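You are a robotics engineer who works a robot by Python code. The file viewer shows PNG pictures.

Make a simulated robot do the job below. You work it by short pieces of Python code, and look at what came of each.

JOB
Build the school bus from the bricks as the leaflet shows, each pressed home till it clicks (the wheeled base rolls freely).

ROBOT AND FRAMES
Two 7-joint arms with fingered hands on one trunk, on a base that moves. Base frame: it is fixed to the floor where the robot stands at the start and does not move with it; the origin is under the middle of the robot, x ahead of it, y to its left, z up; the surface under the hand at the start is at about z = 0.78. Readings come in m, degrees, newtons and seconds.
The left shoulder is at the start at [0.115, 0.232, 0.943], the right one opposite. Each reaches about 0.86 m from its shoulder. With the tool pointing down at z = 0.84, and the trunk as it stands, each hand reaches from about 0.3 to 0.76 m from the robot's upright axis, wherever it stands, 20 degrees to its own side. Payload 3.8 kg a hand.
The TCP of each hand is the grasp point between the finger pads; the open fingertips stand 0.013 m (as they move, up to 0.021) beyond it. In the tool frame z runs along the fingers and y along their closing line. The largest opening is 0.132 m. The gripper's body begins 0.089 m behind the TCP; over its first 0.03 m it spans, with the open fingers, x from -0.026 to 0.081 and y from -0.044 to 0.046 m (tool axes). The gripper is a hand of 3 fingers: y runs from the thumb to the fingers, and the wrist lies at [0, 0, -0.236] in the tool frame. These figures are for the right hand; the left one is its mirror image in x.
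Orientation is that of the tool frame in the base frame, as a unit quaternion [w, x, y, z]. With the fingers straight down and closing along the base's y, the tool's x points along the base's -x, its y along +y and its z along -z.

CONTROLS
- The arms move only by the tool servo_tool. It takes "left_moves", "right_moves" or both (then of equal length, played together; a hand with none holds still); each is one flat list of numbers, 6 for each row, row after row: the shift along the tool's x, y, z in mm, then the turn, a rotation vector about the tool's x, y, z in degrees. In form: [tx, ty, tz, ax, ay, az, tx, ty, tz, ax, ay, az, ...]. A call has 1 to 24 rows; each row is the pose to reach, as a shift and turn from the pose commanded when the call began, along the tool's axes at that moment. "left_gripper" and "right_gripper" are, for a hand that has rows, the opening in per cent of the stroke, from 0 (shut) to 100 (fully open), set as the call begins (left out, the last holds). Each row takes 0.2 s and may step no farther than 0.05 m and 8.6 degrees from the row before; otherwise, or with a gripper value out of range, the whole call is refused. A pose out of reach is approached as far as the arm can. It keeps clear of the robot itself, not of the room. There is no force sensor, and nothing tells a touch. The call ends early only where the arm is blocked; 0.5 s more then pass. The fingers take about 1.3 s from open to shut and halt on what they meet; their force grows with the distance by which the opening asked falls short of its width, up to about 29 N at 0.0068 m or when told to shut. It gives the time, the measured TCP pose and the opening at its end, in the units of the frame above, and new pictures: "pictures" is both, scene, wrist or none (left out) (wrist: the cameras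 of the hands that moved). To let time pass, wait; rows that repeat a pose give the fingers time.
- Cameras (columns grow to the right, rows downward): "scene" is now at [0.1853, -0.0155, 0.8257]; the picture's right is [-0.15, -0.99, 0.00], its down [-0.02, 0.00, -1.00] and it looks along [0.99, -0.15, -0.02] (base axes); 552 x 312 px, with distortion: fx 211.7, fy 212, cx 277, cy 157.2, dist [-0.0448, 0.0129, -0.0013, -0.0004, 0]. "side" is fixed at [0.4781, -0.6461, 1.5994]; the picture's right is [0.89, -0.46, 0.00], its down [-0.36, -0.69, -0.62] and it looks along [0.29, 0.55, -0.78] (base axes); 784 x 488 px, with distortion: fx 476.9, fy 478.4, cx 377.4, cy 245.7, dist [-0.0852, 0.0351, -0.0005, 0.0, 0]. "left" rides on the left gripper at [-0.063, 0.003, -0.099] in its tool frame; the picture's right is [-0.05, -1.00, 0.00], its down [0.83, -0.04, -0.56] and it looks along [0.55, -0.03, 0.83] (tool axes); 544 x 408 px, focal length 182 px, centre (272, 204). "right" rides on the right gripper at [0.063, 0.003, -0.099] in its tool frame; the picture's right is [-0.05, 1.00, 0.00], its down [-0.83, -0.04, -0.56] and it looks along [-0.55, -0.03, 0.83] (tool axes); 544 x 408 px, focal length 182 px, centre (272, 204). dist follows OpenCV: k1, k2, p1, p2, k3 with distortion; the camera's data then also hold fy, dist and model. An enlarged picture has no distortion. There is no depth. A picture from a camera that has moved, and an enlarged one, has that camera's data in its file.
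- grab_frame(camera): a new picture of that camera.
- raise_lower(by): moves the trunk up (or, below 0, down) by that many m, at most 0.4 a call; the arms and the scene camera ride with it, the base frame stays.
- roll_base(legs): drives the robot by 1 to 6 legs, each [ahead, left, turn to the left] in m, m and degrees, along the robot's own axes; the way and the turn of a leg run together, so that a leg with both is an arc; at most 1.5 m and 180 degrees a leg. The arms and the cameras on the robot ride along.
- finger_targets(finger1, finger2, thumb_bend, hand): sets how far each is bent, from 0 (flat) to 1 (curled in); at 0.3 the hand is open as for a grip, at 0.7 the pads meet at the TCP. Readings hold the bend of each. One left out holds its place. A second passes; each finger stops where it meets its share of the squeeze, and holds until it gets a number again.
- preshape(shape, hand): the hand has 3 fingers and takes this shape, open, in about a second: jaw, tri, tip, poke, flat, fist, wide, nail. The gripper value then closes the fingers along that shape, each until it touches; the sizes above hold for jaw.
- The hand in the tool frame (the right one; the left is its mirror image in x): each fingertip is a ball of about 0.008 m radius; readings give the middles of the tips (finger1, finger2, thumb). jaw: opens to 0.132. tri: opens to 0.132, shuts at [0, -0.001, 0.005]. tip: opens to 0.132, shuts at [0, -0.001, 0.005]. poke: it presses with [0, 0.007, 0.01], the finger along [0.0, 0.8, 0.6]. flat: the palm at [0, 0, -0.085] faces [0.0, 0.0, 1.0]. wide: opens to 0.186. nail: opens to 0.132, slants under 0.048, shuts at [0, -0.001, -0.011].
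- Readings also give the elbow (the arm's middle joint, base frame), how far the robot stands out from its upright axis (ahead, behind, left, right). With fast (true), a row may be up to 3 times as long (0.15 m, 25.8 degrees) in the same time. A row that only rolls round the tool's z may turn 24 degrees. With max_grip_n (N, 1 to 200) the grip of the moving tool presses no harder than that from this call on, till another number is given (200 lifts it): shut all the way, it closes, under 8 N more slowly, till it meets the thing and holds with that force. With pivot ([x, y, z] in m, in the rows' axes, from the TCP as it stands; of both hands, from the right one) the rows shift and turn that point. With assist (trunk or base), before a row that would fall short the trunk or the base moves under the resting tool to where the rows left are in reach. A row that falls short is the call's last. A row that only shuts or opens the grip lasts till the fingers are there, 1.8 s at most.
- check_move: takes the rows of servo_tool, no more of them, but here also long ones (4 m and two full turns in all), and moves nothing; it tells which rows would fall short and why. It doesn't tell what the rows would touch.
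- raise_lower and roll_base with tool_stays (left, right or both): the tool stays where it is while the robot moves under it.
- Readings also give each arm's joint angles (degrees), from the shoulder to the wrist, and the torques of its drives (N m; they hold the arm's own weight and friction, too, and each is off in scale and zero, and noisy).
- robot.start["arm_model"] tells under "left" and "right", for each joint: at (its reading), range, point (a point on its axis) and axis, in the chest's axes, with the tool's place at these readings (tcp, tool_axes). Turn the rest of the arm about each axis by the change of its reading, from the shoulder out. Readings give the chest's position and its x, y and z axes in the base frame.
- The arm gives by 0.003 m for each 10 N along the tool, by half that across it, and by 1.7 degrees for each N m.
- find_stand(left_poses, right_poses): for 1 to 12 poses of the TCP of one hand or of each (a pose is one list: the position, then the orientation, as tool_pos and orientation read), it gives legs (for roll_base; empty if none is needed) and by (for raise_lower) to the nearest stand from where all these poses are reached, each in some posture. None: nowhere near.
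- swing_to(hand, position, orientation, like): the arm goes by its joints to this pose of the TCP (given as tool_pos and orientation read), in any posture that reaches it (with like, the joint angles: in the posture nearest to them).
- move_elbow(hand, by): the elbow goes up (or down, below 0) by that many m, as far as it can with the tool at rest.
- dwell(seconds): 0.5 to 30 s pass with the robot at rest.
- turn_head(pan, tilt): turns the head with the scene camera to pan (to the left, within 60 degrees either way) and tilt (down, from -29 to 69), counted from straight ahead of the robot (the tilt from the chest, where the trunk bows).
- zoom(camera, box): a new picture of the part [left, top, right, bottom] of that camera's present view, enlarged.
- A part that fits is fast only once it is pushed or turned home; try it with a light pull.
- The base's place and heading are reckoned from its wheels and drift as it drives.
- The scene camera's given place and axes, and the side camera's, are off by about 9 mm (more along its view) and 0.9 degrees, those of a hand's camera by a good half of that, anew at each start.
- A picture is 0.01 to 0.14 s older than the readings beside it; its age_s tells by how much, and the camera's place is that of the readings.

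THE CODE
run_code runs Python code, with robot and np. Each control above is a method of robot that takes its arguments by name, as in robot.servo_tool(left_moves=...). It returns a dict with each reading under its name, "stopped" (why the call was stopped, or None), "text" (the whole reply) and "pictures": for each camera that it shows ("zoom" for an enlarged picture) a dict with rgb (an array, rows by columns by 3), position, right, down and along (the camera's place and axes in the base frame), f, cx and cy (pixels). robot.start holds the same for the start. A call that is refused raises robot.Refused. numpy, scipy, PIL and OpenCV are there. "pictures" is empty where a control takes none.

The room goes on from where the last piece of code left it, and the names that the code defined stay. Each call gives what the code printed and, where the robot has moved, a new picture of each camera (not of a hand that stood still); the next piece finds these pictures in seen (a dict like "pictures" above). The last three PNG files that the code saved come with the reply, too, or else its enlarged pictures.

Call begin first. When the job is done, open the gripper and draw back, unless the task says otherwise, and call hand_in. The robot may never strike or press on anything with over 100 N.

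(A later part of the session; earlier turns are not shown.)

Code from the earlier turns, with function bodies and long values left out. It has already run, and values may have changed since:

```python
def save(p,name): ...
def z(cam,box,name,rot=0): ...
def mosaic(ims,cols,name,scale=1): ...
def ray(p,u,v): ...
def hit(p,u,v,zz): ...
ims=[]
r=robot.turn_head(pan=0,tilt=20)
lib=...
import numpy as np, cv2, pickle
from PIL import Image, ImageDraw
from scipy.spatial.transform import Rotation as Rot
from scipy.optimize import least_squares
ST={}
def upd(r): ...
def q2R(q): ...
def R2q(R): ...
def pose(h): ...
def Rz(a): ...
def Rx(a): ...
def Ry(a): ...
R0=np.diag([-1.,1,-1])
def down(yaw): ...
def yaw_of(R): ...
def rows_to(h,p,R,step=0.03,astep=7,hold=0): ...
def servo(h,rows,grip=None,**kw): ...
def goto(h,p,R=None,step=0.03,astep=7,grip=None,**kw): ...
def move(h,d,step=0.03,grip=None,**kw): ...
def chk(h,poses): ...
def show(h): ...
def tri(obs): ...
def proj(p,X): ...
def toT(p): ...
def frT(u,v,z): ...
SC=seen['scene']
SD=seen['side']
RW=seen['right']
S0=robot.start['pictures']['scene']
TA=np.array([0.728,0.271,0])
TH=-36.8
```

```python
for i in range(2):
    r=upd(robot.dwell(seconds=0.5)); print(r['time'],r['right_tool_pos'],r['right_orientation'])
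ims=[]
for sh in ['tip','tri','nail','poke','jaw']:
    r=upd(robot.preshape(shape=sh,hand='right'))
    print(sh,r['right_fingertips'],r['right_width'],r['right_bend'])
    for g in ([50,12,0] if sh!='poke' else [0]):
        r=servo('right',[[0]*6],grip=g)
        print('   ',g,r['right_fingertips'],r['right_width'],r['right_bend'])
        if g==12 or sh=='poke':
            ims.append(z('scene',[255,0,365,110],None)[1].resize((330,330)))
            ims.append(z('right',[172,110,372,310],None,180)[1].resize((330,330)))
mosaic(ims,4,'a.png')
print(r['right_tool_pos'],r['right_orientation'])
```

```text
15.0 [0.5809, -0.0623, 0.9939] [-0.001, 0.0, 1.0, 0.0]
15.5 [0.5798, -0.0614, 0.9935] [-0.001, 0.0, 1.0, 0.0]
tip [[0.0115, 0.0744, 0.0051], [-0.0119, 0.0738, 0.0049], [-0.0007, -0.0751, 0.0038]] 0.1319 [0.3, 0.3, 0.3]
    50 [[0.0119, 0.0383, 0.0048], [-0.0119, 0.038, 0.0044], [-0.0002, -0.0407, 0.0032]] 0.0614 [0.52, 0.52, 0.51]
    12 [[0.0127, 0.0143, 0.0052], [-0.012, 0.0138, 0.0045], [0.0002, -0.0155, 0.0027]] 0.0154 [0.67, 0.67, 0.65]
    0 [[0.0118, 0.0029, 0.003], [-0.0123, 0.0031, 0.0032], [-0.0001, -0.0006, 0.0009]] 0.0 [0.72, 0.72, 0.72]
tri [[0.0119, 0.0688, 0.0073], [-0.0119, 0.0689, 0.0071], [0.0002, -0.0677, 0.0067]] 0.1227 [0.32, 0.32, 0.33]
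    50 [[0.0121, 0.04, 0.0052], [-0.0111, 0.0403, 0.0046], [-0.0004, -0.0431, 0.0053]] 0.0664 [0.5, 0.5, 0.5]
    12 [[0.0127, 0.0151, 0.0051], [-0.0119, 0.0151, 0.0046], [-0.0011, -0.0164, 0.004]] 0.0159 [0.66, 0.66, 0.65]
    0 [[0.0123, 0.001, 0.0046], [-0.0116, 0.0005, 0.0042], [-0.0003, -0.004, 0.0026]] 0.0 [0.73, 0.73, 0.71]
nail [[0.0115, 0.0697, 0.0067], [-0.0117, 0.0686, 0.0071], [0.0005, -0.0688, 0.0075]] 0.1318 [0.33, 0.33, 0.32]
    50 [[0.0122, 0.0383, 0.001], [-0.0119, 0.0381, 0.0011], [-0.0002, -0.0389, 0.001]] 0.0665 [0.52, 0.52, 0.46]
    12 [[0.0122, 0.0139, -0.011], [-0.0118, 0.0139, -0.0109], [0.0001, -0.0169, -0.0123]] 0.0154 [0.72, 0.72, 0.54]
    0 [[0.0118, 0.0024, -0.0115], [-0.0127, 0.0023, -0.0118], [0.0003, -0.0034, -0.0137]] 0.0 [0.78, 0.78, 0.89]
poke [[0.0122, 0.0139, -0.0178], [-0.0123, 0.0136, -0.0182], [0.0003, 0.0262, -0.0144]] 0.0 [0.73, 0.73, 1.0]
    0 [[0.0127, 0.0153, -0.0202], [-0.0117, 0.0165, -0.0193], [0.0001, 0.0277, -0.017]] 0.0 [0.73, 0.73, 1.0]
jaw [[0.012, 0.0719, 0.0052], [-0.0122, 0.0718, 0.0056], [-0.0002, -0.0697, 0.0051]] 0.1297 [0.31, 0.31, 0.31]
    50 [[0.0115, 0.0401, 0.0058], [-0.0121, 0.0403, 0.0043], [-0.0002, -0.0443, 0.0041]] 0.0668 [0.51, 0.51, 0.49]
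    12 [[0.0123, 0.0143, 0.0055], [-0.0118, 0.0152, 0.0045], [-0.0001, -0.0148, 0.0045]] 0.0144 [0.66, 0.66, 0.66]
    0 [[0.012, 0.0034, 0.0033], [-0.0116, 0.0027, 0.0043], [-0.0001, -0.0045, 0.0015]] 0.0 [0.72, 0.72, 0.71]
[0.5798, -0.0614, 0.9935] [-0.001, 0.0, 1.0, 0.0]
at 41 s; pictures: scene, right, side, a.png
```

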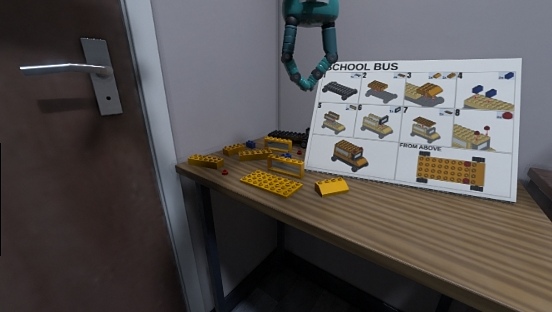

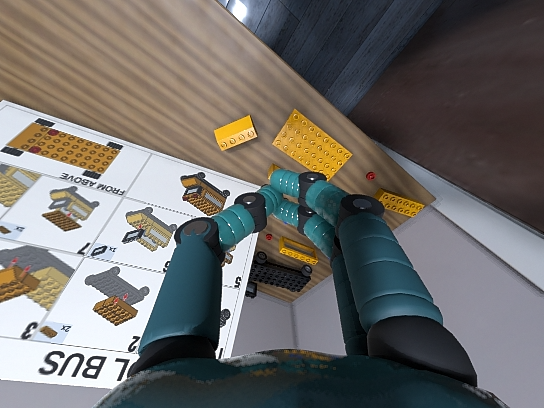

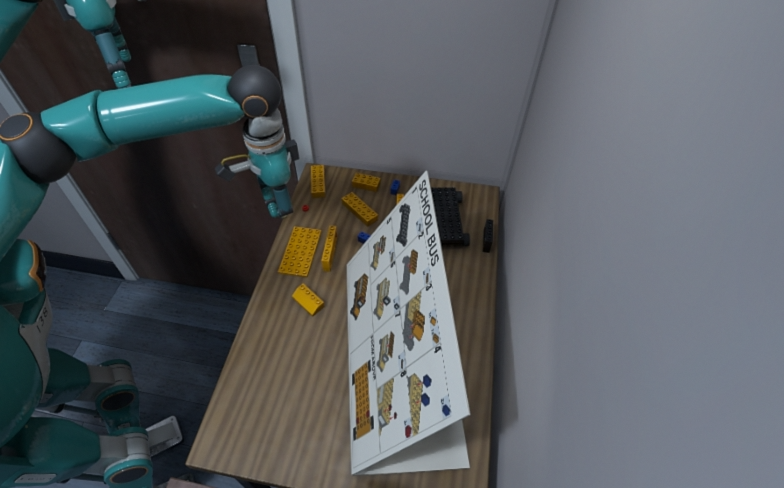

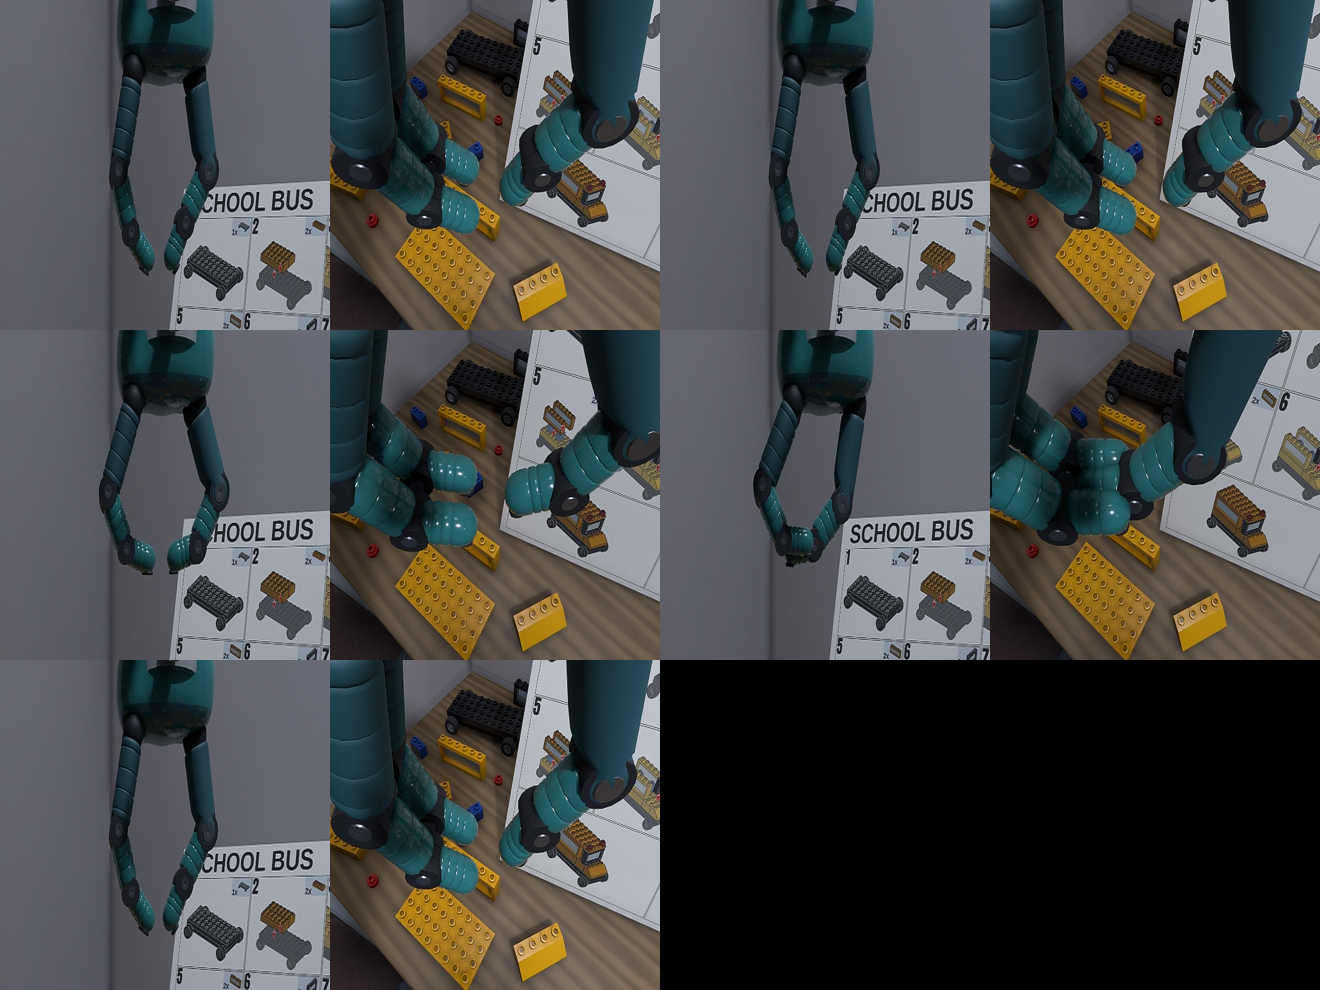

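```python
import time
lib2=r'''
def Z(cam,box):
    return robot.zoom(camera=cam,box=[float(b) for b in box])['pictures']['zoom']
def ortho(p,c,half,res,zz,ang=None):
    # top-down picture: up = +u (or heading ang), left = +v
    ang=TH if ang is None else ang
    hu,hv=half if hasattr(half,'__len__') else (half,half)
    nu,nv=int(2*hu/res),int(2*hv/res)
    U,V=np.meshgrid(hu-(np.arange(nu)+.5)*res,hv-(np.arange(nv)+.5)*res,indexing='ij')
    P=np.stack([U.ravel(),V.ravel(),0*U.ravel()],1)@Rz(ang).T+np.array([c[0],c[1],zz])
    uv=proj(p,P).astype(np.float32).reshape(nu,nv,2)-0.5
    return cv2.remap(p['rgb'],uv[...,0],uv[...,1],cv2.INTER_CUBIC)
'''
exec(lib2)
servo('right',[[0]*6],grip=100)
t=time.time()
p=Z('right',[190,95,460,305]);print(time.time()-t)
o=ortho(p,frT(0.25,-0.2,0),0.3,0.0006,0.79)
im=Image.fromarray(o);d=ImageDraw.Draw(im)
for k in range(13):
    y=k*0.05/0.0006; d.line([(0,y),(1000,y)],fill=(255,255,255),width=1); d.text((2,y),'u%.2f'%(0.55-k*0.05),fill=(255,255,0))
    d.line([(y,0),(y,1000)],fill=(255,255,255),width=1); d.text((y+2,12),'v%.2f'%(0.1-k*0.05),fill=(255,255,0))
im.save('a.png')
print({a:b for a,b in p.items() if a!='rgb'})
```

```text
0.8427760601043701
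{'position': array([ 0.5182, -0.0594,  1.0914]), 'right': array([0.0499, 0.9988, 0.0032]), 'down': array([ 0.8308, -0.0433,  0.5549]), 'along': array([ 0.5543, -0.025 , -0.832 ]), 'f': 354.0, 'cx': 169.0, 'cy': 211.8, 'age_s': 0.054}
at 42 s; pictures: scene, right, side, a.png
```

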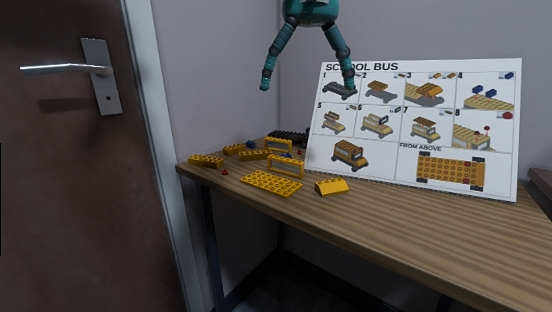

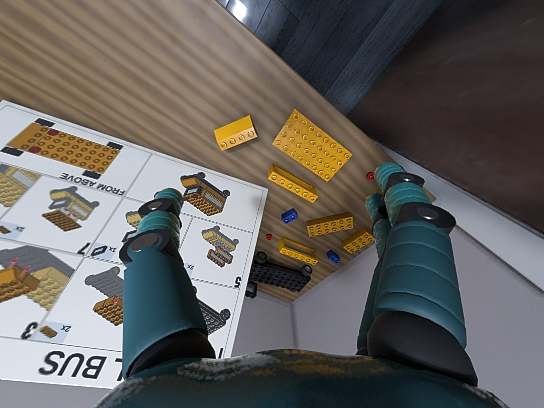

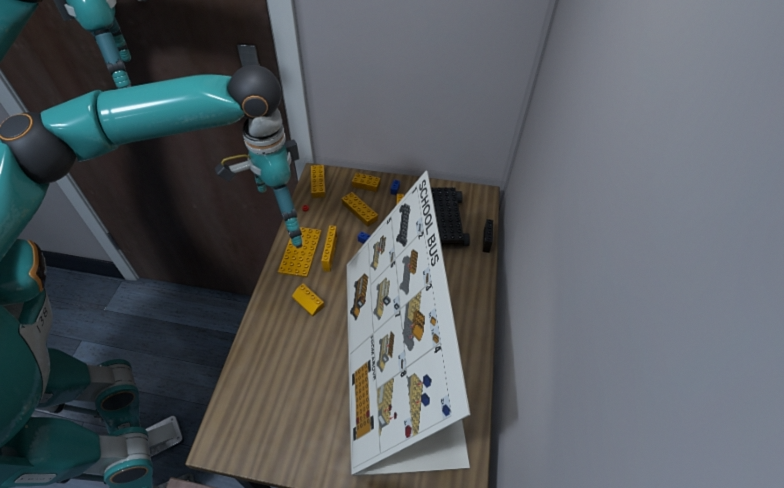

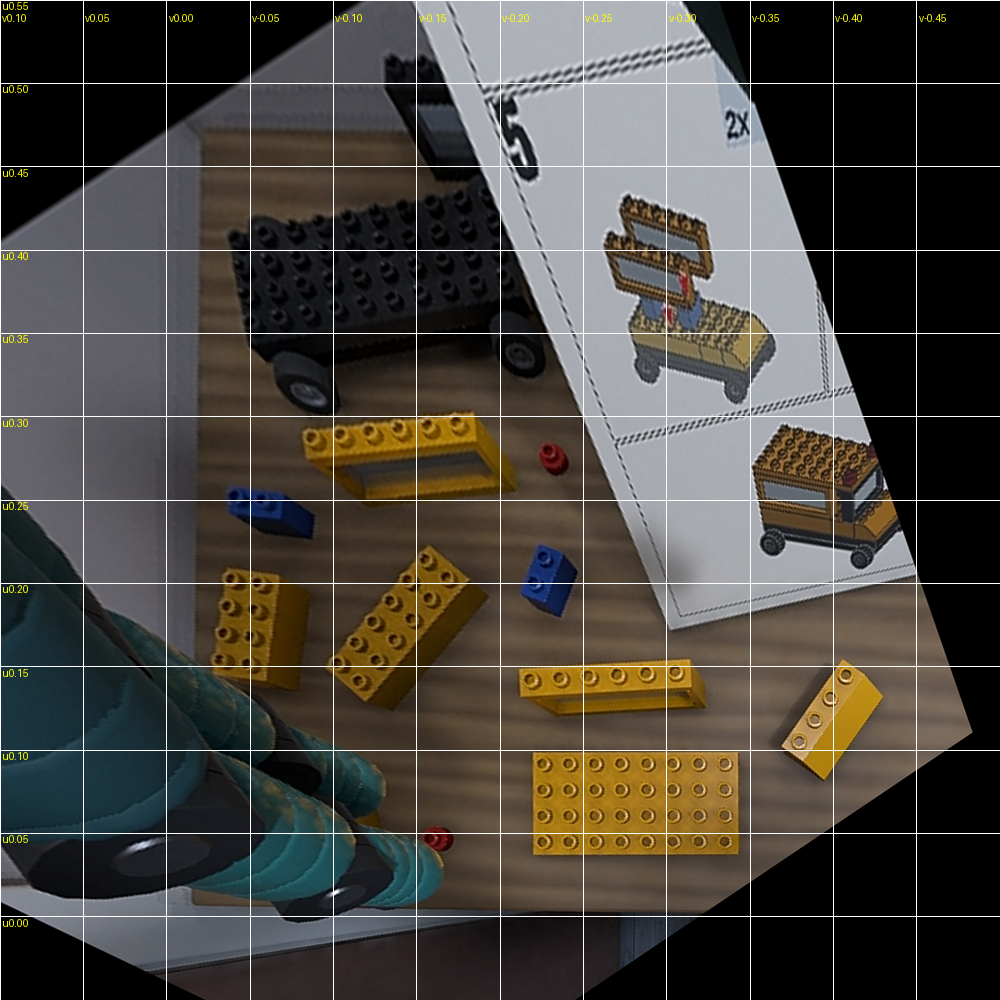

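```python
lib3=r'''
AM=robot.start['arm_model']
def chest():
    return np.array(ST['chest position']),np.array(ST['chest axes']).T
def fk(h,q):
    m=AM[h];R=np.eye(3);t=np.zeros(3);pts=[]
    for i in range(7):
        a=np.array(m['axis'][i]);a=a/np.linalg.norm(a);c=np.array(m['point'][i])
        pts.append(R@c+t)
        Ri=Rot.from_rotvec(a*np.radians(q[i]-m['at'][i])).as_matrix()
        t=R@(c-Ri@c)+t;R=R@Ri
    return R@np.array(m['tcp'])+t,R@np.array(m['tool_axes']).T,np.array(pts)
def fkb(h,q,ch=None):
    c,Rc=ch or chest();p,R,pts=fk(h,q);return c+Rc@p,Rc@R,pts@Rc.T+c
'''
exec(lib3)
for h in ['left','right']:
    p,R,pts=fkb(h,ST[h+'_joint angles']);print(h,p,pose(h)[0],'\n',R,'\n',pts,ST[h+'_elbow'])
    print(np.linalg.norm(pts[3]-pts[1]),np.linalg.norm(pts[5]-pts[3]),np.linalg.norm(pts[6]-pts[5]))
print(ST['chest position'],ST['chest axes'])
ims=[z('side',[400,130,560,290],None)[1],z('side',[270,110,430,270],None)[1]]
mosaic(ims,2,'a.png',1.5)
z('side',[0,300,260,488],'b.png')
z('right',[230,230,350,320],'c.png',180)
```

```text
left [0.4196 0.1323 1.199 ] [0.4189 0.1328 1.1993] 
 [[-1.     -0.0009  0.0008]
 [-0.0009  1.     -0.0022]
 [-0.0008 -0.0022 -1.    ]] 
 [[0.0439 0.1743 1.1169]
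 [0.0696 0.2333 1.1418]
 [0.1411 0.2834 1.1834]
 [0.3174 0.3758 1.294 ]
 [0.3652 0.3074 1.3484]
 [0.4195 0.1329 1.4354]
 [0.4195 0.1327 1.3804]] [0.3183, 0.3752, 1.2956]
0.3237658746551553 0.2990791695368325 0.05502093197704616
right [ 0.5809 -0.0609  0.9937] [ 0.5798 -0.0614  0.9934] 
 [[-1.     -0.0003 -0.0014]
 [-0.0004  1.      0.0024]
 [ 0.0014  0.0025 -1.    ]] 
 [[ 0.0439 -0.1735  1.1169]
 [ 0.0683 -0.2319  1.1445]
 [ 0.1275 -0.1578  1.163 ]
 [ 0.2889 -0.0031  1.2062]
 [ 0.388  -0.0028  1.2175]
 [ 0.5813 -0.0615  1.2301]
 [ 0.5812 -0.0613  1.1751]] [0.2895, -0.0018, 1.2066]
0.32377315790250194 0.29908429815197324 0.05500075365138975
[0.0252, 0.0004, 1.1239] [[0.9359, 0.0, -0.3523], [0.0, 1.0, 0.0], [0.3523, 0.0, 0.9359]]
at 42 s; pictures: b.png, c.png
```

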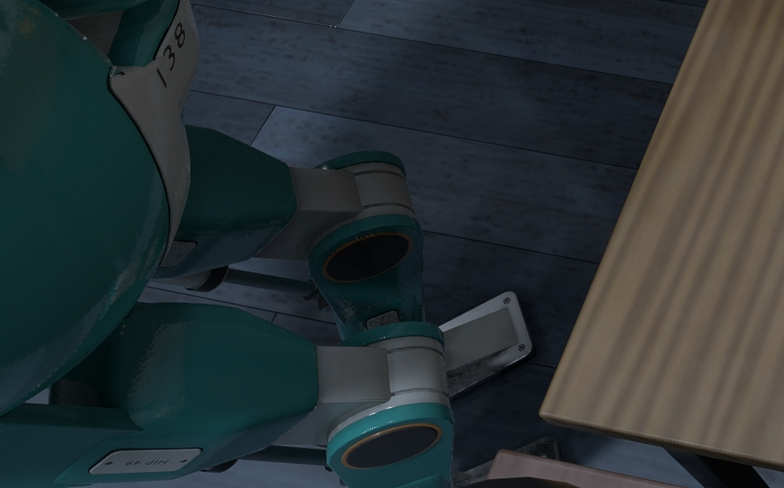

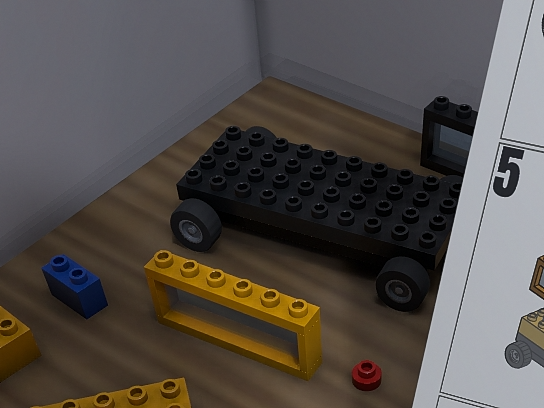

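```python
def tri2(obs):
    A=np.zeros((2,2));b=np.zeros(2)
    for p,u,v in obs:
        o,d=ray(p,u,v);d=d[:2]/np.linalg.norm(d[:2]);M=np.eye(2)-np.outer(d,d);A+=M;b+=M@o[:2]
    return np.append(np.linalg.solve(A,b),0)
RW=seen['right'];SC=seen['scene'];SD=seen['side']
print('corner',toT(tri2([(SC,278,60),(SD,528,90),(RW,293,330)])))
print('frame right edge',toT(tri2([(SC,157,80),(SD,303,80)])))
print('frame left edge',toT(tri2([(SC,141,80),(SD,285,100)])))
for n,(u,v) in dict(tbr=(500,187),tb=(490,485),tfar=(313,165),tfl=(187,463),leaf1=(347,264),leaf3=(470,467),w1=(486,251),w2=(492,228)).items():
    print(n,toT(hit(SD,u,v,0.78)))
print('tblcorner RW',toT(hit(RW,292,302,0.78)))
ims=[z('side',[440,110,560,230],None)[1],z('side',[260,110,380,230],None)[1]]
mosaic(ims,2,'a.png',1.5)
ims=[z('scene',[150,120,230,230],None)[1],z('right',[340,120,480,240],None,180)[1]]
mosaic(ims,2,'b.png',1.5)
```

```text
corner [0.5234 0.0353 0.    ]
frame right edge [0.0184 0.0616 0.    ]
frame left edge [-0.0272  0.0442  0.    ]
tbr [ 0.5107 -0.0076  0.78  ]
tb [ 0.5    -0.6907  0.78  ]
tfar [ 0.0385 -0.0051  0.78  ]
tfl [ 0.0077 -0.7397  0.78  ]
leaf1 [ 0.1873 -0.2976  0.78  ]
leaf3 [ 0.4667 -0.6678  0.78  ]
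w1 [ 0.4803 -0.2141  0.78  ]
w2 [ 0.4925 -0.1449  0.78  ]
tblcorner RW [ 0.4792 -0.0094  0.78  ]
at 42 s; pictures: b.png
```

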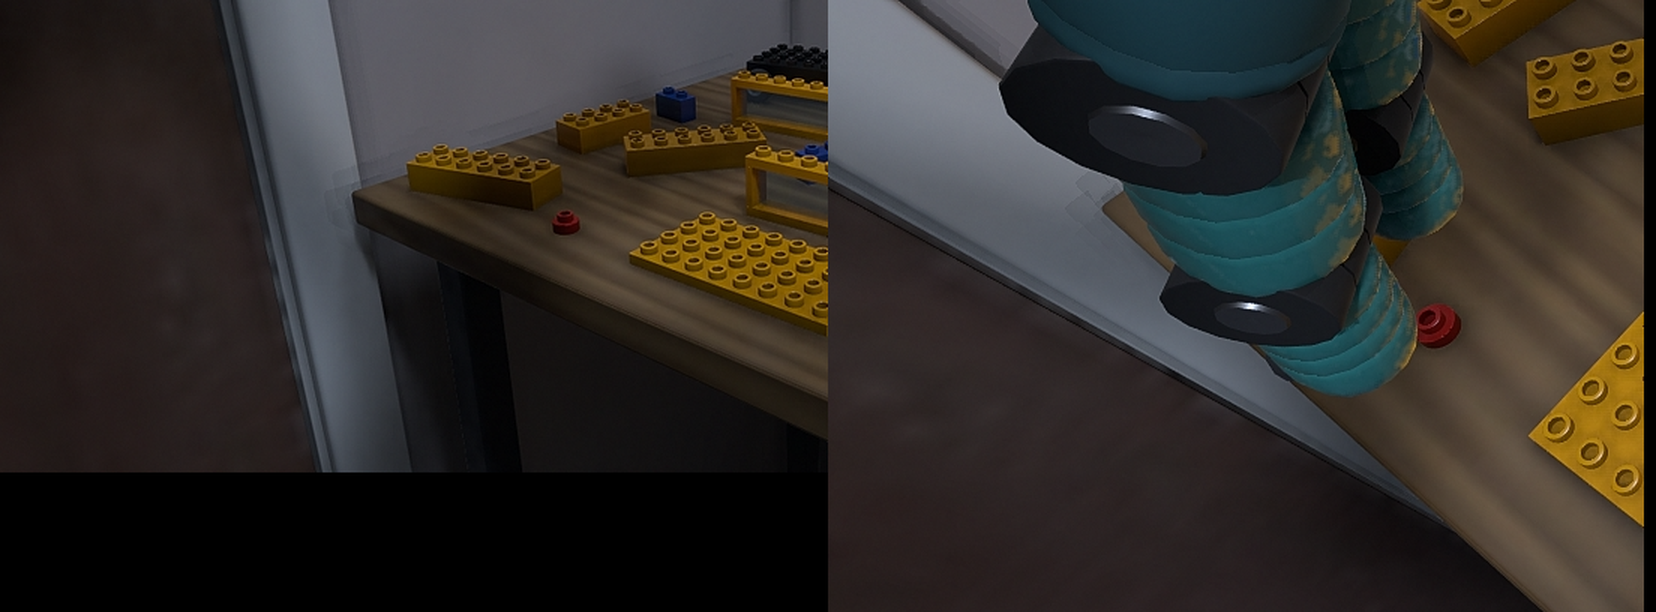

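```python
lib4=r'''
CH0=(np.array([0.03,0,1.125]),np.array([[0.9359, 0.0, -0.3523], [0.0, 1.0, 0.0], [0.3523, 0.0, 0.9359]]).T)
def chest_at(u,v,head):
    R=Rz(TH+head);return frT(u,v,0)+R@CH0[0],R@CH0[1]
def swivel(h,pts):
    s,e,w=pts[1],pts[3],pts[5];n=(w-s)/np.linalg.norm(w-s)
    up=np.array([0,0,1.])-n*n[2];up/=np.linalg.norm(up);lf=np.cross(up,n)
    return np.degrees(np.arctan2((e-s)@lf,(e-s)@up))  # 0 up, +90 left
def ik(h,p,R,sw,q0,ch=None):
    rg=np.array(AM[h]['range'])
    def f(q):
        a,B,pts=fkb(h,q,ch)
        return np.r_[(a-p)*1000,Rot.from_matrix(B.T@R).as_rotvec(degrees=True)*5,0.05*((swivel(h,pts)-sw+180)%360-180)]
    s=least_squares(f,np.clip(q0,rg[:,0]+.1,rg[:,1]-.1),bounds=(rg[:,0],rg[:,1]),max_nfev=60)
    a,B,pts=fkb(h,s.x,ch)
    return s.x,np.linalg.norm(s.fun[:6]),swivel(h,pts),pts
'''
exec(lib4)
for h in ['left','right']: print(h,swivel(h,fkb(h,ST[h+'_joint angles'])[2]))
ch=chest_at(-0.24,-0.40,-25)
for name,(u,v,zz,yaw) in dict(chassis=(0.365,-0.14,0.81,180),chassis2=(0.365,-0.14,0.81,-90),wind=(0.46,-0.19,0.81,-90),blue=(0.24,-0.06,0.8,-90),b26=(0.06,-0.07,0.8,-90),build=(0.11,-0.52,0.83,180),build2=(0.11,-0.52,0.83,90),build3=(0.11,-0.52,0.83,-90)).items():
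  for sw in (20,50):
    best=None
    for q7 in (-120,120):
        q,e,s,pts=ik('left',frT(u,v,zz),down(TH+yaw),sw,[120,50,-60,60,-50,90,q7],ch)
        if best is None or e<best[1]: best=(q,e,s,pts)
    q,e,s,pts=best
    print(name,q.round(0),round(e,1),round(s),'elbow',toT(pts[3]).round(2))
print(toT(pts[1]))
```

```text
left 91.76793257536796
right 83.47773179798091
chassis [ 131.   92. -147.   97.  -68.   48.  127.] 0.0 45 elbow [ 0.17 -0.02  1.24]
chassis [ 123.   95. -136.   97.  -72.   52.  129.] 0.0 50 elbow [ 0.16 -0.01  1.22]
chassis2 [ 131.   92. -147.   97.  -68.   48. -143.] 0.0 45 elbow [ 0.17 -0.02  1.24]
chassis2 [ 123.   95. -136.   97.  -72.   52. -141.] 0.0 50 elbow [ 0.16 -0.01  1.22]
wind [ 122.   70. -147.   70.  -40.   50. -160.] 0.0 30 elbow [ 0.23 -0.13  1.22]
wind [ 108.   78. -119.   71.  -62.   59. -151.] 0.0 50 elbow [ 0.22 -0.08  1.19]
blue [  -5.  134.  -31.  118.  -55.   24. -155.] 0.0 20 elbow [ 0.11 -0.02  1.3 ]
blue [  78.  120.  -97.  120.  -86.   48. -139.] 0.0 50 elbow [0.05 0.06 1.23]
b26 [ 104.  147. -133.  144. -109.   54. -137.] 22.4 56 elbow [-0.11  0.09  1.21]
b26 [ 104.  147. -133.  144. -109.   54. -137.] 22.4 56 elbow [-0.11  0.09  1.21]
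build [ 157.   15. -146.  119.  -27.   15.  172.] 0.0 7 elbow [ 0.08 -0.42  1.35]
build [ 132.   39. -117.  120.  -83.   49. -146.] 0.0 50 elbow [ 0.21 -0.32  1.26]
build2 [ 146.   29. -133.  120.  -69.   30.  117.] 0.1 29 elbow [ 0.16 -0.37  1.32]
build2 [ 132.   39. -117.  120.  -83.   49.  124.] 0.0 50 elbow [ 0.21 -0.32  1.26]
build3 [ 151.   24. -139.  120.  122.  -23.  109.] 0.0 20 elbow [ 0.13 -0.39  1.33]
build3 [ 132.   39. -117.  120.  -83.   49.  -56.] 0.0 50 elbow [ 0.21 -0.32  1.26]
[-0.0741 -0.2204  1.1429]
at 42 s; pictures: none, as the robot has not moved
```

```python
goto('right',[0.5,-0.15,1.1],down(0))
goto('right',[0.40,-0.30,1.08],down(0))
show('right')
for yaw in (0,40):
  q,e,s,pts=ik('right',np.array([0.38,-0.30,1.05]),down(yaw),-55,[131,61,-61,94,-59,100,-17]);print(q.round(0),e,s,pts[3])
for yaw in (180,150,-150):
 for sw in (30,50):
  q,e,s,pts=ik('left',np.array([0.45,0.13,1.05]),down(yaw),sw,[131,61,-61,94,-59,100,140]);print(q.round(0),e,s,pts[3])
```

```text
goto err mm [ 0.1 -1.2  3.9] deg 0.1
goto err mm [-3.1  3.  -3.2] deg 0.1
right p [ 0.3969 -0.297   1.0768] tab [ 0.0751 -0.6532  1.0768] yaw -0.0 z [ 0.    -0.002 -1.   ] w 0.1317 J [152.0, -12.3, 113.9, 116.5, 61.9, 90.4, 20.4] elb(tab) [-0.1871 -0.5171  1.2973]
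[  87.   75.  -28.  137.  -68.  115. -172.] 109.86550720782697 -104.2240840700869 [ 0.2716 -0.4867  1.162 ]
[ 170.   92. -139.  122.  -61.   81.   96.] 0.013350807131659422 -68.39053048576655 [ 0.1561 -0.4955  1.3188]
[ 167.   50. -142.  105.  -34.   60.  133.] 0.010226605263500353 30.112439072303534 [0.2421 0.3015 1.4162]
[ 153.   60. -121.  106.  -51.   71.  147.] 7.349372818587326e-12 50.000000000064986 [0.2732 0.3575 1.3668]
[ 165.   51. -140.  105.  -36.   61.  105.] 0.04624610379118015 32.65676192081583 [0.2459 0.3097 1.4111]
[ 153.   60. -121.  106.  -51.   71.  117.] 4.737665827235392e-13 50.0 [0.2732 0.3575 1.3668]
[ 167.   50. -142.  105.  -34.   59.  163.] 3.126249334159452e-13 30.000000000000124 [0.242  0.3012 1.4164]
[ 159.   56. -130.  106.  -45.   66.  172.] 0.010200524702670247 42.377491628991166 [0.2609 0.3382 1.3883]
at 46 s; pictures: scene, right, side
```

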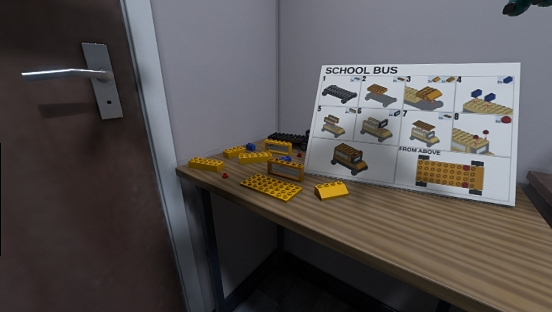

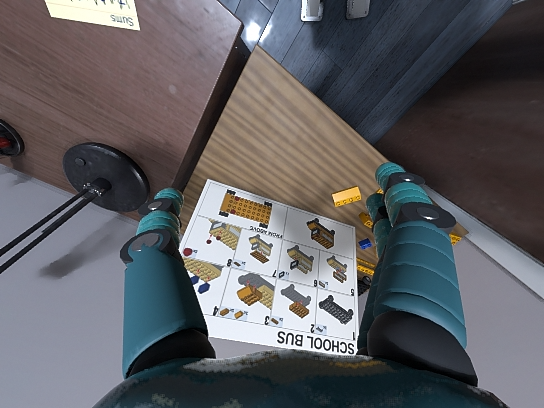

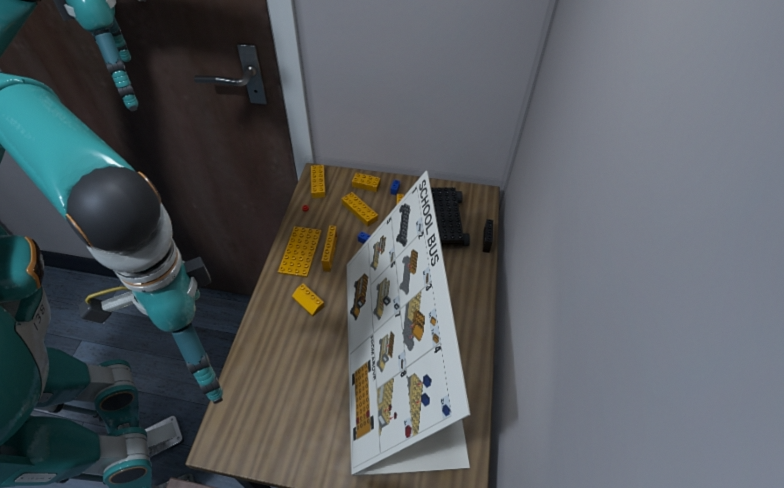

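```python
q,e,s,pts=ik('right',np.array([0.40,-0.28,1.05]),down(30),-70,[160,90,-130,120,-61,81,110]);print(q.round(0),e,s,pts[3])
r=upd(robot.swing_to(hand='right',position=[0.40,-0.28,1.05],orientation=R2q(down(30)),like=[float(x) for x in q]))
show('right')
goto('left',[0.45,0.13,1.08],down(0));show('left')
goto('left',[0.45,0.13,1.06],down(80));show('left')
goto('left',[0.45,0.13,1.05],down(160));show('left')
print(ST['stands out'],ST['chest position'])
```

```text
[ 154.   90. -121.  119.  -62.   83.  109.] 7.220691317364416e-13 -70.0 [ 0.1868 -0.4885  1.3093]
Traceback (most recent call last):
  File "code13", line 2, in <module>
    r=upd(robot.swing_to(hand='right',position=[0.40,-0.28,1.05],orientation=R2q(down(30)),like=[float(x) for x in q]))
          ~~~~~~~~~~~~~~^^^^^^^^^^^^^^^^^^^^^^^^^^^^^^^^^^^^^^^^^^^^^^^^^^^^^^^^^^^^^^^^^^^^^^^^^^^^^^^^^^^^^^^^^^^^^^
Refused: it found no way there; nothing moved
at 46 s; pictures: scene, side
```

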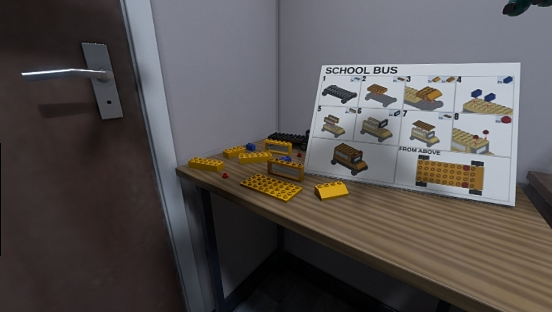

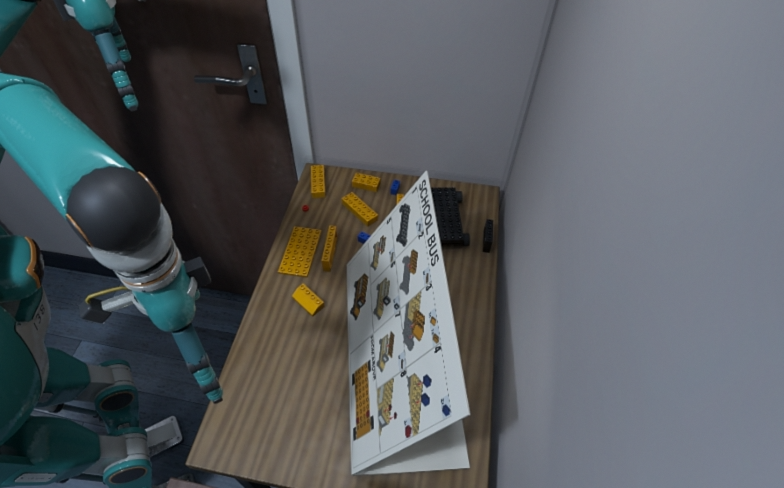

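```python
goto('right',[0.36,-0.27,1.08],down(0));show('right')
goto('left',[0.45,0.15,1.08],down(0));show('left')
goto('left',[0.45,0.15,1.06],down(80));show('left')
goto('left',[0.45,0.15,1.05],down(160));show('left')
print(ST['stands out'],ST['chest position'])
r=upd(robot.roll_base(legs=[[0,0,-30]]))
print(ST['robot x, y, heading'],ST['stands out']);show('left');show('right')
```

```text
goto err mm [3.8 0.  1. ] deg 0.2
right p [ 0.3638 -0.27    1.081 ] tab [ 0.0324 -0.6514  1.081 ] yaw -0.0 z [ 0.    -0.004 -1.   ] w 0.1317 J [155.5, -19.0, 113.2, 124.0, 60.5, 92.1, 19.1] elb(tab) [-0.2275 -0.5052  1.2885]
goto err mm [ 0.7 -2.6 -4. ] deg 0.1
left p [0.4507 0.1474 1.076 ] tab [-0.148  -0.2651  1.076 ] yaw -0.0 z [ 0.    -0.002 -1.   ] w 0.1318 J [123.7, 66.4, -74.0, 104.5, -66.6, 98.1, -22.3] elb(tab) [-0.4137 -0.1376  1.26  ]
goto err mm [-0.2  1.1  4.2] deg 0.1
left p [0.4498 0.1511 1.0642] tab [-0.1509 -0.2627  1.0642] yaw 80.0 z [-0.001  0.002 -1.   ] w 0.1318 J [125.0, 67.3, -80.7, 105.9, -66.2, 92.9, 56.2] elb(tab) [-0.421  -0.139   1.2726]
left p [0.4491 0.1509 1.0495] tab [-0.1514 -0.2632  1.0495] yaw 160.2 z [ 0.004 -0.001 -1.   ] w 0.1318 J [132.9, 67.9, -92.4, 107.6, -63.7, 85.9, 134.6] elb(tab) [-0.4259 -0.1497  1.2923]
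[0.498, 0.28, 0.478, 0.357] [0.0223, 0.0004, 1.1293]
[0.0012, -0.0003, -30.3] [0.498, 0.28, 0.479, 0.357]
left p [ 0.4649 -0.0968  1.0496] tab [ 0.0096 -0.4521  1.0496] yaw 129.8 z [ 0.003  0.001 -1.   ] w 0.1318 J [132.9, 67.9, -92.3, 107.5, -63.7, 85.9, 134.5] elb(tab) [-0.1727 -0.2121  1.2921]
right p [ 0.1776 -0.4166  1.0796] tab [-0.0288 -0.8803  1.0796] yaw -30.1 z [-0.001 -0.002 -1.   ] w 0.1317 J [156.7, -18.5, 113.7, 123.9, 59.8, 91.7, 19.5] elb(tab) [-0.1827 -0.6237  1.2917]
at 56 s; pictures: scene, right, left, side
```

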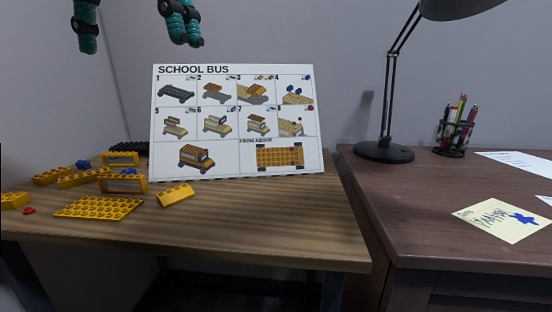

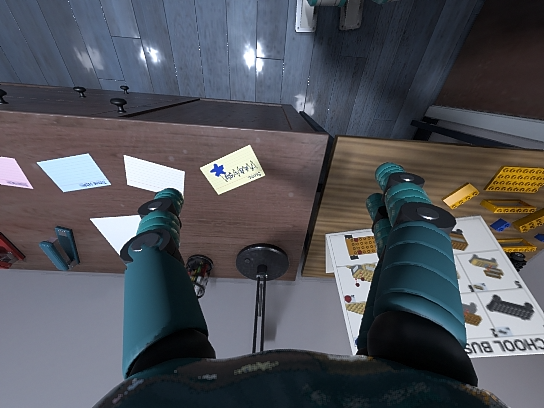

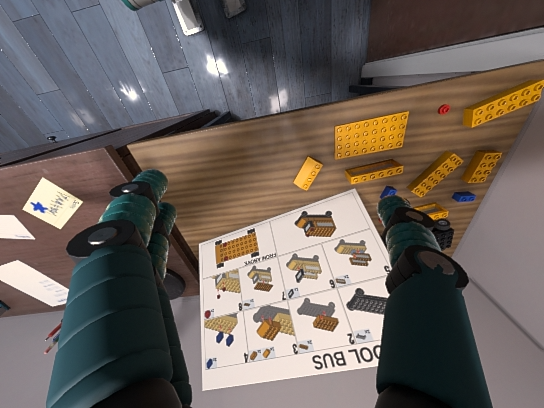

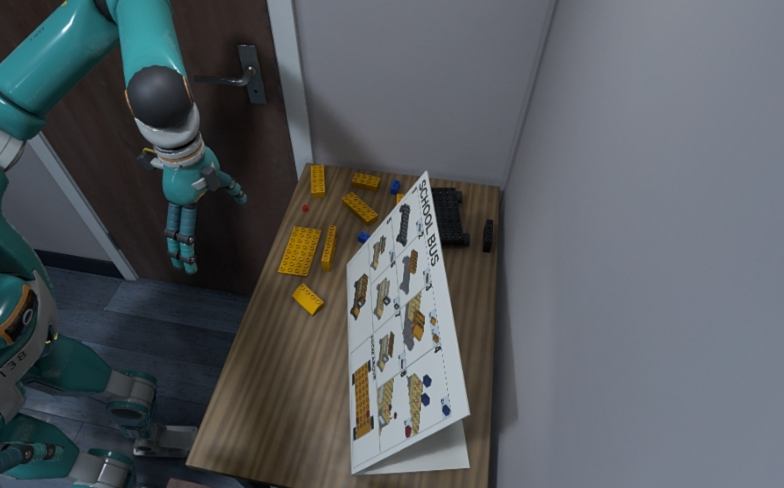

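```python
r=upd(robot.move_elbow(hand='left',by=0.1));show('left');print(swivel('left',fkb('left',ST['left_joint angles'])[2]),ST['stands out'])
def base_tab():
    x,y,hd=ST['robot x, y, heading'];t=toT([x,y,0]);return t[0],t[1],hd-TH
def drive(u,v,head=None,**kw):
    x,y,hd=ST['robot x, y, heading']
    d=Rz(-hd)@(frT(u,v,0)-np.array([x,y,0]))
    legs=[]
    if np.linalg.norm(d)>0.005: legs.append([float(d[0]),float(d[1]),0])
    if head is not None and abs(head+TH-hd)>1: legs.append([0,0,float(head+TH-hd)])
    r=upd(robot.roll_base(legs=legs,**kw));print('base',base_tab());return r
drive(-0.42,-0.55,-25)
show('left');show('right')
drive(-0.35,-0.46)
show('left');show('right')
r=upd(robot.turn_head(pan=35,tilt=25))
```

```text
left p [ 0.465  -0.0972  1.0496] tab [ 0.01   -0.4524  1.0496] yaw 129.8 z [ 0.003  0.001 -1.   ] w 0.1318 J [162.1, 58.5, -133.6, 106.8, -44.1, 65.3, 119.1] elb(tab) [-0.2111 -0.2784  1.3899]
41.76823037116293 [0.501, 0.28, 0.423, 0.357]
base (np.float64(-0.4255), np.float64(-0.5484), -24.300000000000004)
left p [ 0.4099 -0.2386  1.0484] tab [ 0.0505 -0.5986  1.0484] yaw 98.8 z [-0.001 -0.002 -1.   ] w 0.1318 J [162.1, 58.5, -133.5, 106.8, -44.1, 65.4, 119.1] elb(tab) [-0.0489 -0.3337  1.3906]
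right p [-0.0019 -0.3666  1.0808] tab [-0.2025 -0.9478  1.0808] yaw -61.2 z [-0.001 -0.002 -1.   ] w 0.1317 J [156.9, -18.4, 113.6, 123.8, 59.6, 91.8, 19.5] elb(tab) [-0.2041 -0.6471  1.2898]
base (np.float64(-0.3429), np.float64(-0.4637), -24.400000000000006)
left p [ 0.5229 -0.217   1.0493] tab [ 0.1281 -0.5136  1.0493] yaw 98.8 z [-0.001 -0.002 -1.   ] w 0.1318 J [162.1, 58.5, -133.5, 106.8, -44.1, 65.4, 119.1] elb(tab) [ 0.0295 -0.2506  1.3877]
right p [ 0.1106 -0.3435  1.0797] tab [-0.1263 -0.8619  1.0797] yaw -61.2 z [ 0.  0. -1.] w 0.1317 J [156.9, -18.4, 113.6, 123.8, 59.6, 91.8, 19.5] elb(tab) [-0.1251 -0.5621  1.2926]
at 64 s; pictures: scene, right, left, side
```

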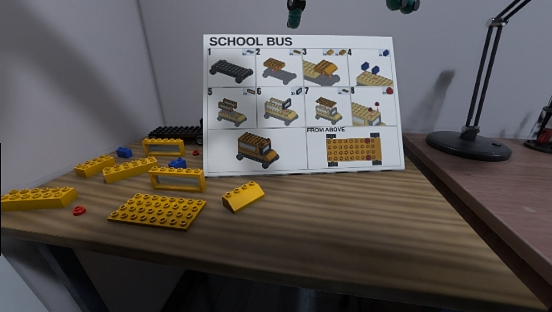

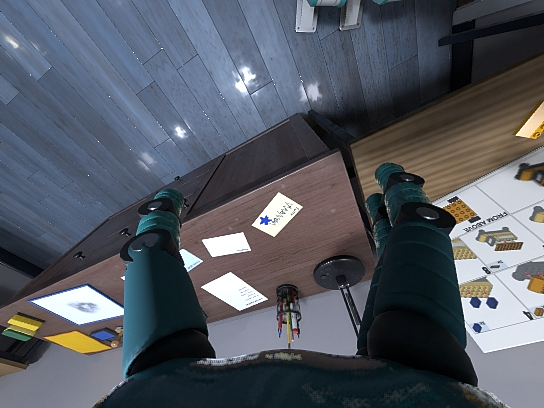

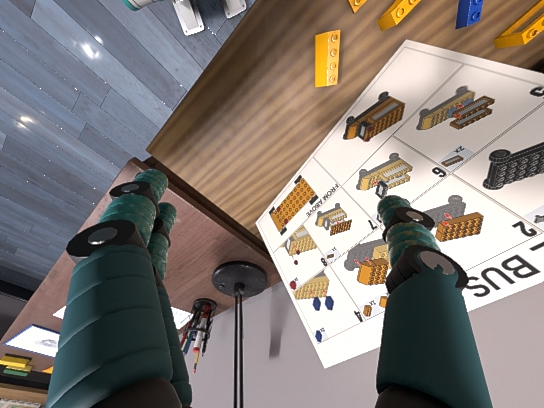

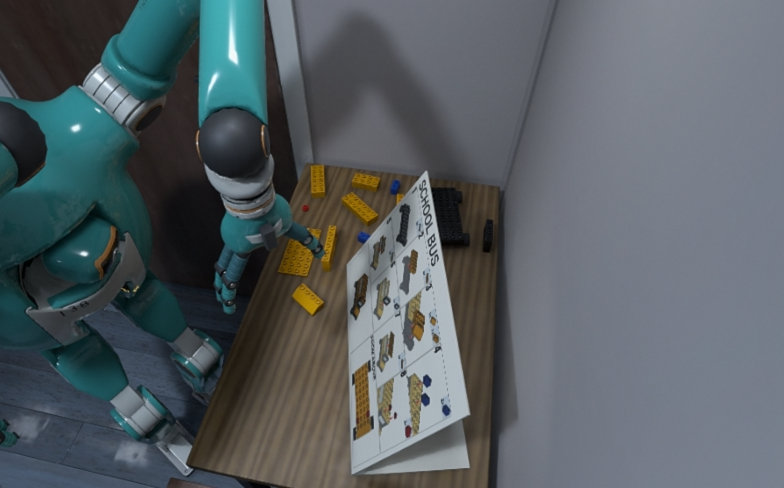

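```python
lib5=r'''
CMD={}
def sync(h): CMD[h]=pose(h)
def err(h):
    p,R=pose(h);pc,Rc=CMD[h]
    return ((p-pc)*1000).round(1),Rot.from_matrix(R@Rc.T).as_rotvec(degrees=True).round(2)
def go(h,p,R=None,step=0.025,astep=6,grip=None,hold=1,quiet=False,**kw):
    p=np.array(p,float)
    if R is None: R=CMD[h][1]
    for it in range(8):
        p0,Rc=CMD[h]
        d=Rc.T@(p-p0); rv=Rot.from_matrix(Rc.T@R).as_rotvec(degrees=True)
        n=int(max(1,np.ceil(np.linalg.norm(d)/step-1e-6),np.ceil(np.linalg.norm(rv)/astep-1e-6)))
        m=min(n,24-hold)
        rows=[list(d*1000*k/n)+list(rv*k/n) for k in range(1,m+1)]
        if m==n: rows+=[rows[-1]]*hold
        r=servo(h,rows,grip,**kw)
        CMD[h]=(p0+Rc@d*m/n,Rc@Rot.from_rotvec(rv*m/n,degrees=True).as_matrix())
        e,ea=err(h)
        if r.get('stopped') or np.linalg.norm(e)>20 or np.linalg.norm(ea)>5:
            print('!! move fell short',e,ea); print(r['text'][:300]); sync(h); raise RuntimeError('move fell short')
        if m==n: break
    if not quiet: print(h,'at',toT(pose(h)[0]),'err',e,ea,'elb',toT(ST[h+'_elbow']).round(2),'J',np.round(ST[h+'_joint angles']).astype(int))
    return r
def dn(yt): return down(TH+yt)
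def rel(h,d,**kw): return go(h,CMD[h][0]+np.array(d),**kw)
def grip(h,g,n=1,**kw):
    r=servo(h,[[0]*6]*n,grip=g,**kw);print('width',r[h+'_width'],'tips',r[h+'_fingertips']);return r
'''
exec(lib5)
sync('left');sync('right')
go('left',frT(0.08,-0.40,1.0),dn(170))
go('left',frT(0.08,-0.30,0.92),dn(180))
go('left',frT(0.07,-0.285,0.86),dn(180))
for i in range(3):
    upd(robot.dwell(seconds=0.5));print(err('left'))
p=Z('left',[190,100,350,220]);Image.fromarray(p['rgb']).rotate(180).resize((1088,816),Image.LANCZOS).save('a.png')
```

```text
left at [ 0.0788 -0.399   1.0001] err [-0.3  1.5  0.1] [-0.15 -0.06  0.03] elb [ 0.03 -0.12  1.32] J [ 157   86 -127  132  -65   71  166]
left at [ 0.0819 -0.3049  0.9189] err [-1.4 -5.1 -1.1] [ 0.47 -0.04 -0.4 ] elb [-0.   -0.03  1.24] J [ 135  107 -121  140  -84   74  168]
STOPPED: stopped in row 4 (left hand): the arm was blocked; the commanded pose is now the measured one
!! move fell short [ -4.1 -15.7  25.9] [ 0.18 -0.54 -0.65]
time: 69.0
left_tool_pos: [0.6092, -0.0148, 0.8859]
left_orientation: [-0.003, 0.947, -0.321, 0.004]
left_width: 0.1318
left_shape: jaw
left_bend: [0.3, 0.3, 0.3]
left_fingertips: [[-0.0127, 0.0737, 0.0052], [0.0128, 0.0735, 0.0045], [-0.0009, -0.0751, 0.0035]]
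left_joint angles: [132.1, 106.5, -124
Traceback (most recent call last):
  File "code16", line 34, in <module>
    go('left',frT(0.07,-0.285,0.86),dn(180))
    ~~^^^^^^^^^^^^^^^^^^^^^^^^^^^^^^^^^^^^^^
RuntimeError: move fell short
at 69 s; pictures: scene, right, left, side
```

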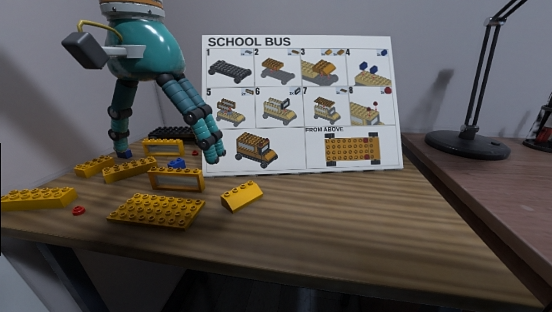

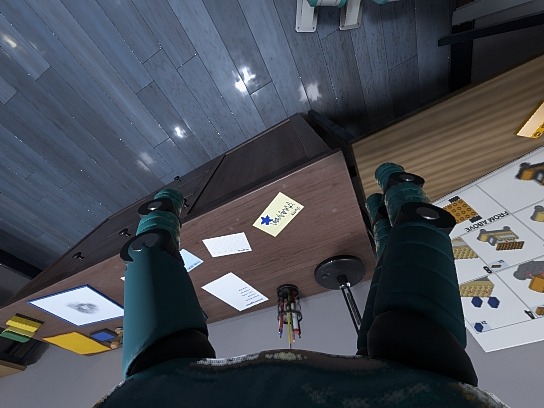

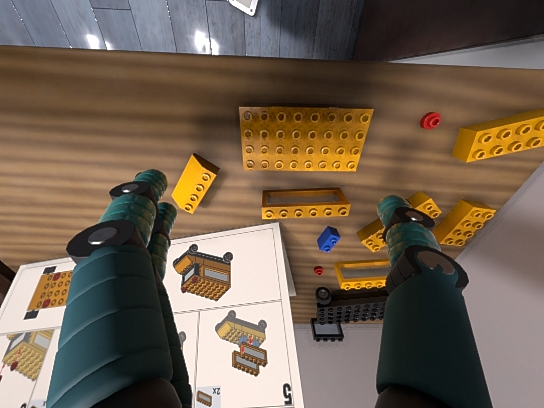

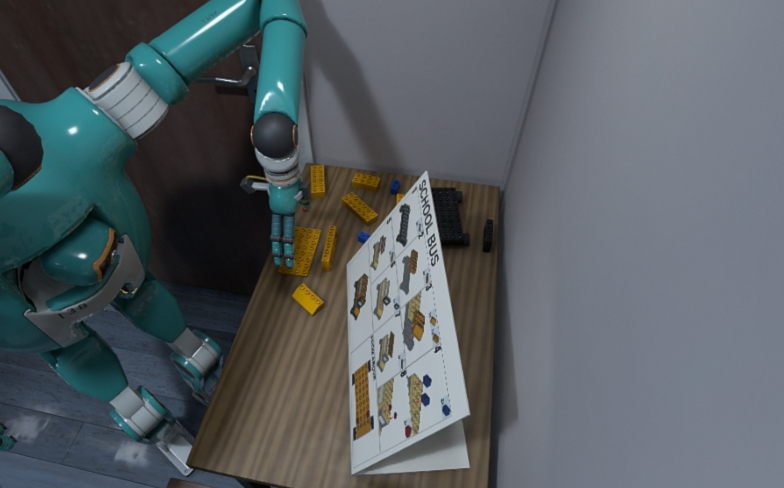

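```python
show('left');print(ST['left_joint torques'])
go('left',frT(0.08,-0.38,0.95),dn(175))
print(ST['left_joint torques'],swivel('left',fkb('left',ST['left_joint angles'])[2]),ST['chest position'],base_tab())
print(toT(fkb('left',ST['left_joint angles'])[2][1]))
```

```text
left p [ 0.6092 -0.0148  0.8859] tab [ 0.0761 -0.3     0.8859] yaw 142.6 z [ 0.01   0.003 -1.   ] w 0.1318 J [132.1, 106.5, -124.8, 141.2, -90.5, 68.8, 169.8] elb(tab) [-0.0013 -0.027   1.2288]
[5.45, 3.41, 1.83, 0.14, -0.19, 0.03, 0.11]
STOPPED: stopped in row 2 (left hand): the arm was blocked; the commanded pose is now the measured one
!! move fell short [ 44.3  64.2 -64.5] [ 0.05 -0.51  4.24]
time: 69.7
left_tool_pos: [0.6087, -0.017, 0.8855]
left_orientation: [-0.002, 0.947, -0.322, 0.004]
left_width: 0.1318
left_shape: jaw
left_bend: [0.3, 0.3, 0.3]
left_fingertips: [[-0.0127, 0.0737, 0.0052], [0.0128, 0.0735, 0.0045], [-0.0009, -0.0751, 0.0035]]
left_joint angles: [131.8, 104.6, -124.
Traceback (most recent call last):
  File "code17", line 2, in <module>
    go('left',frT(0.08,-0.38,0.95),dn(175))
    ~~^^^^^^^^^^^^^^^^^^^^^^^^^^^^^^^^^^^^^
RuntimeError: move fell short
at 70 s; pictures: scene, right, side
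```

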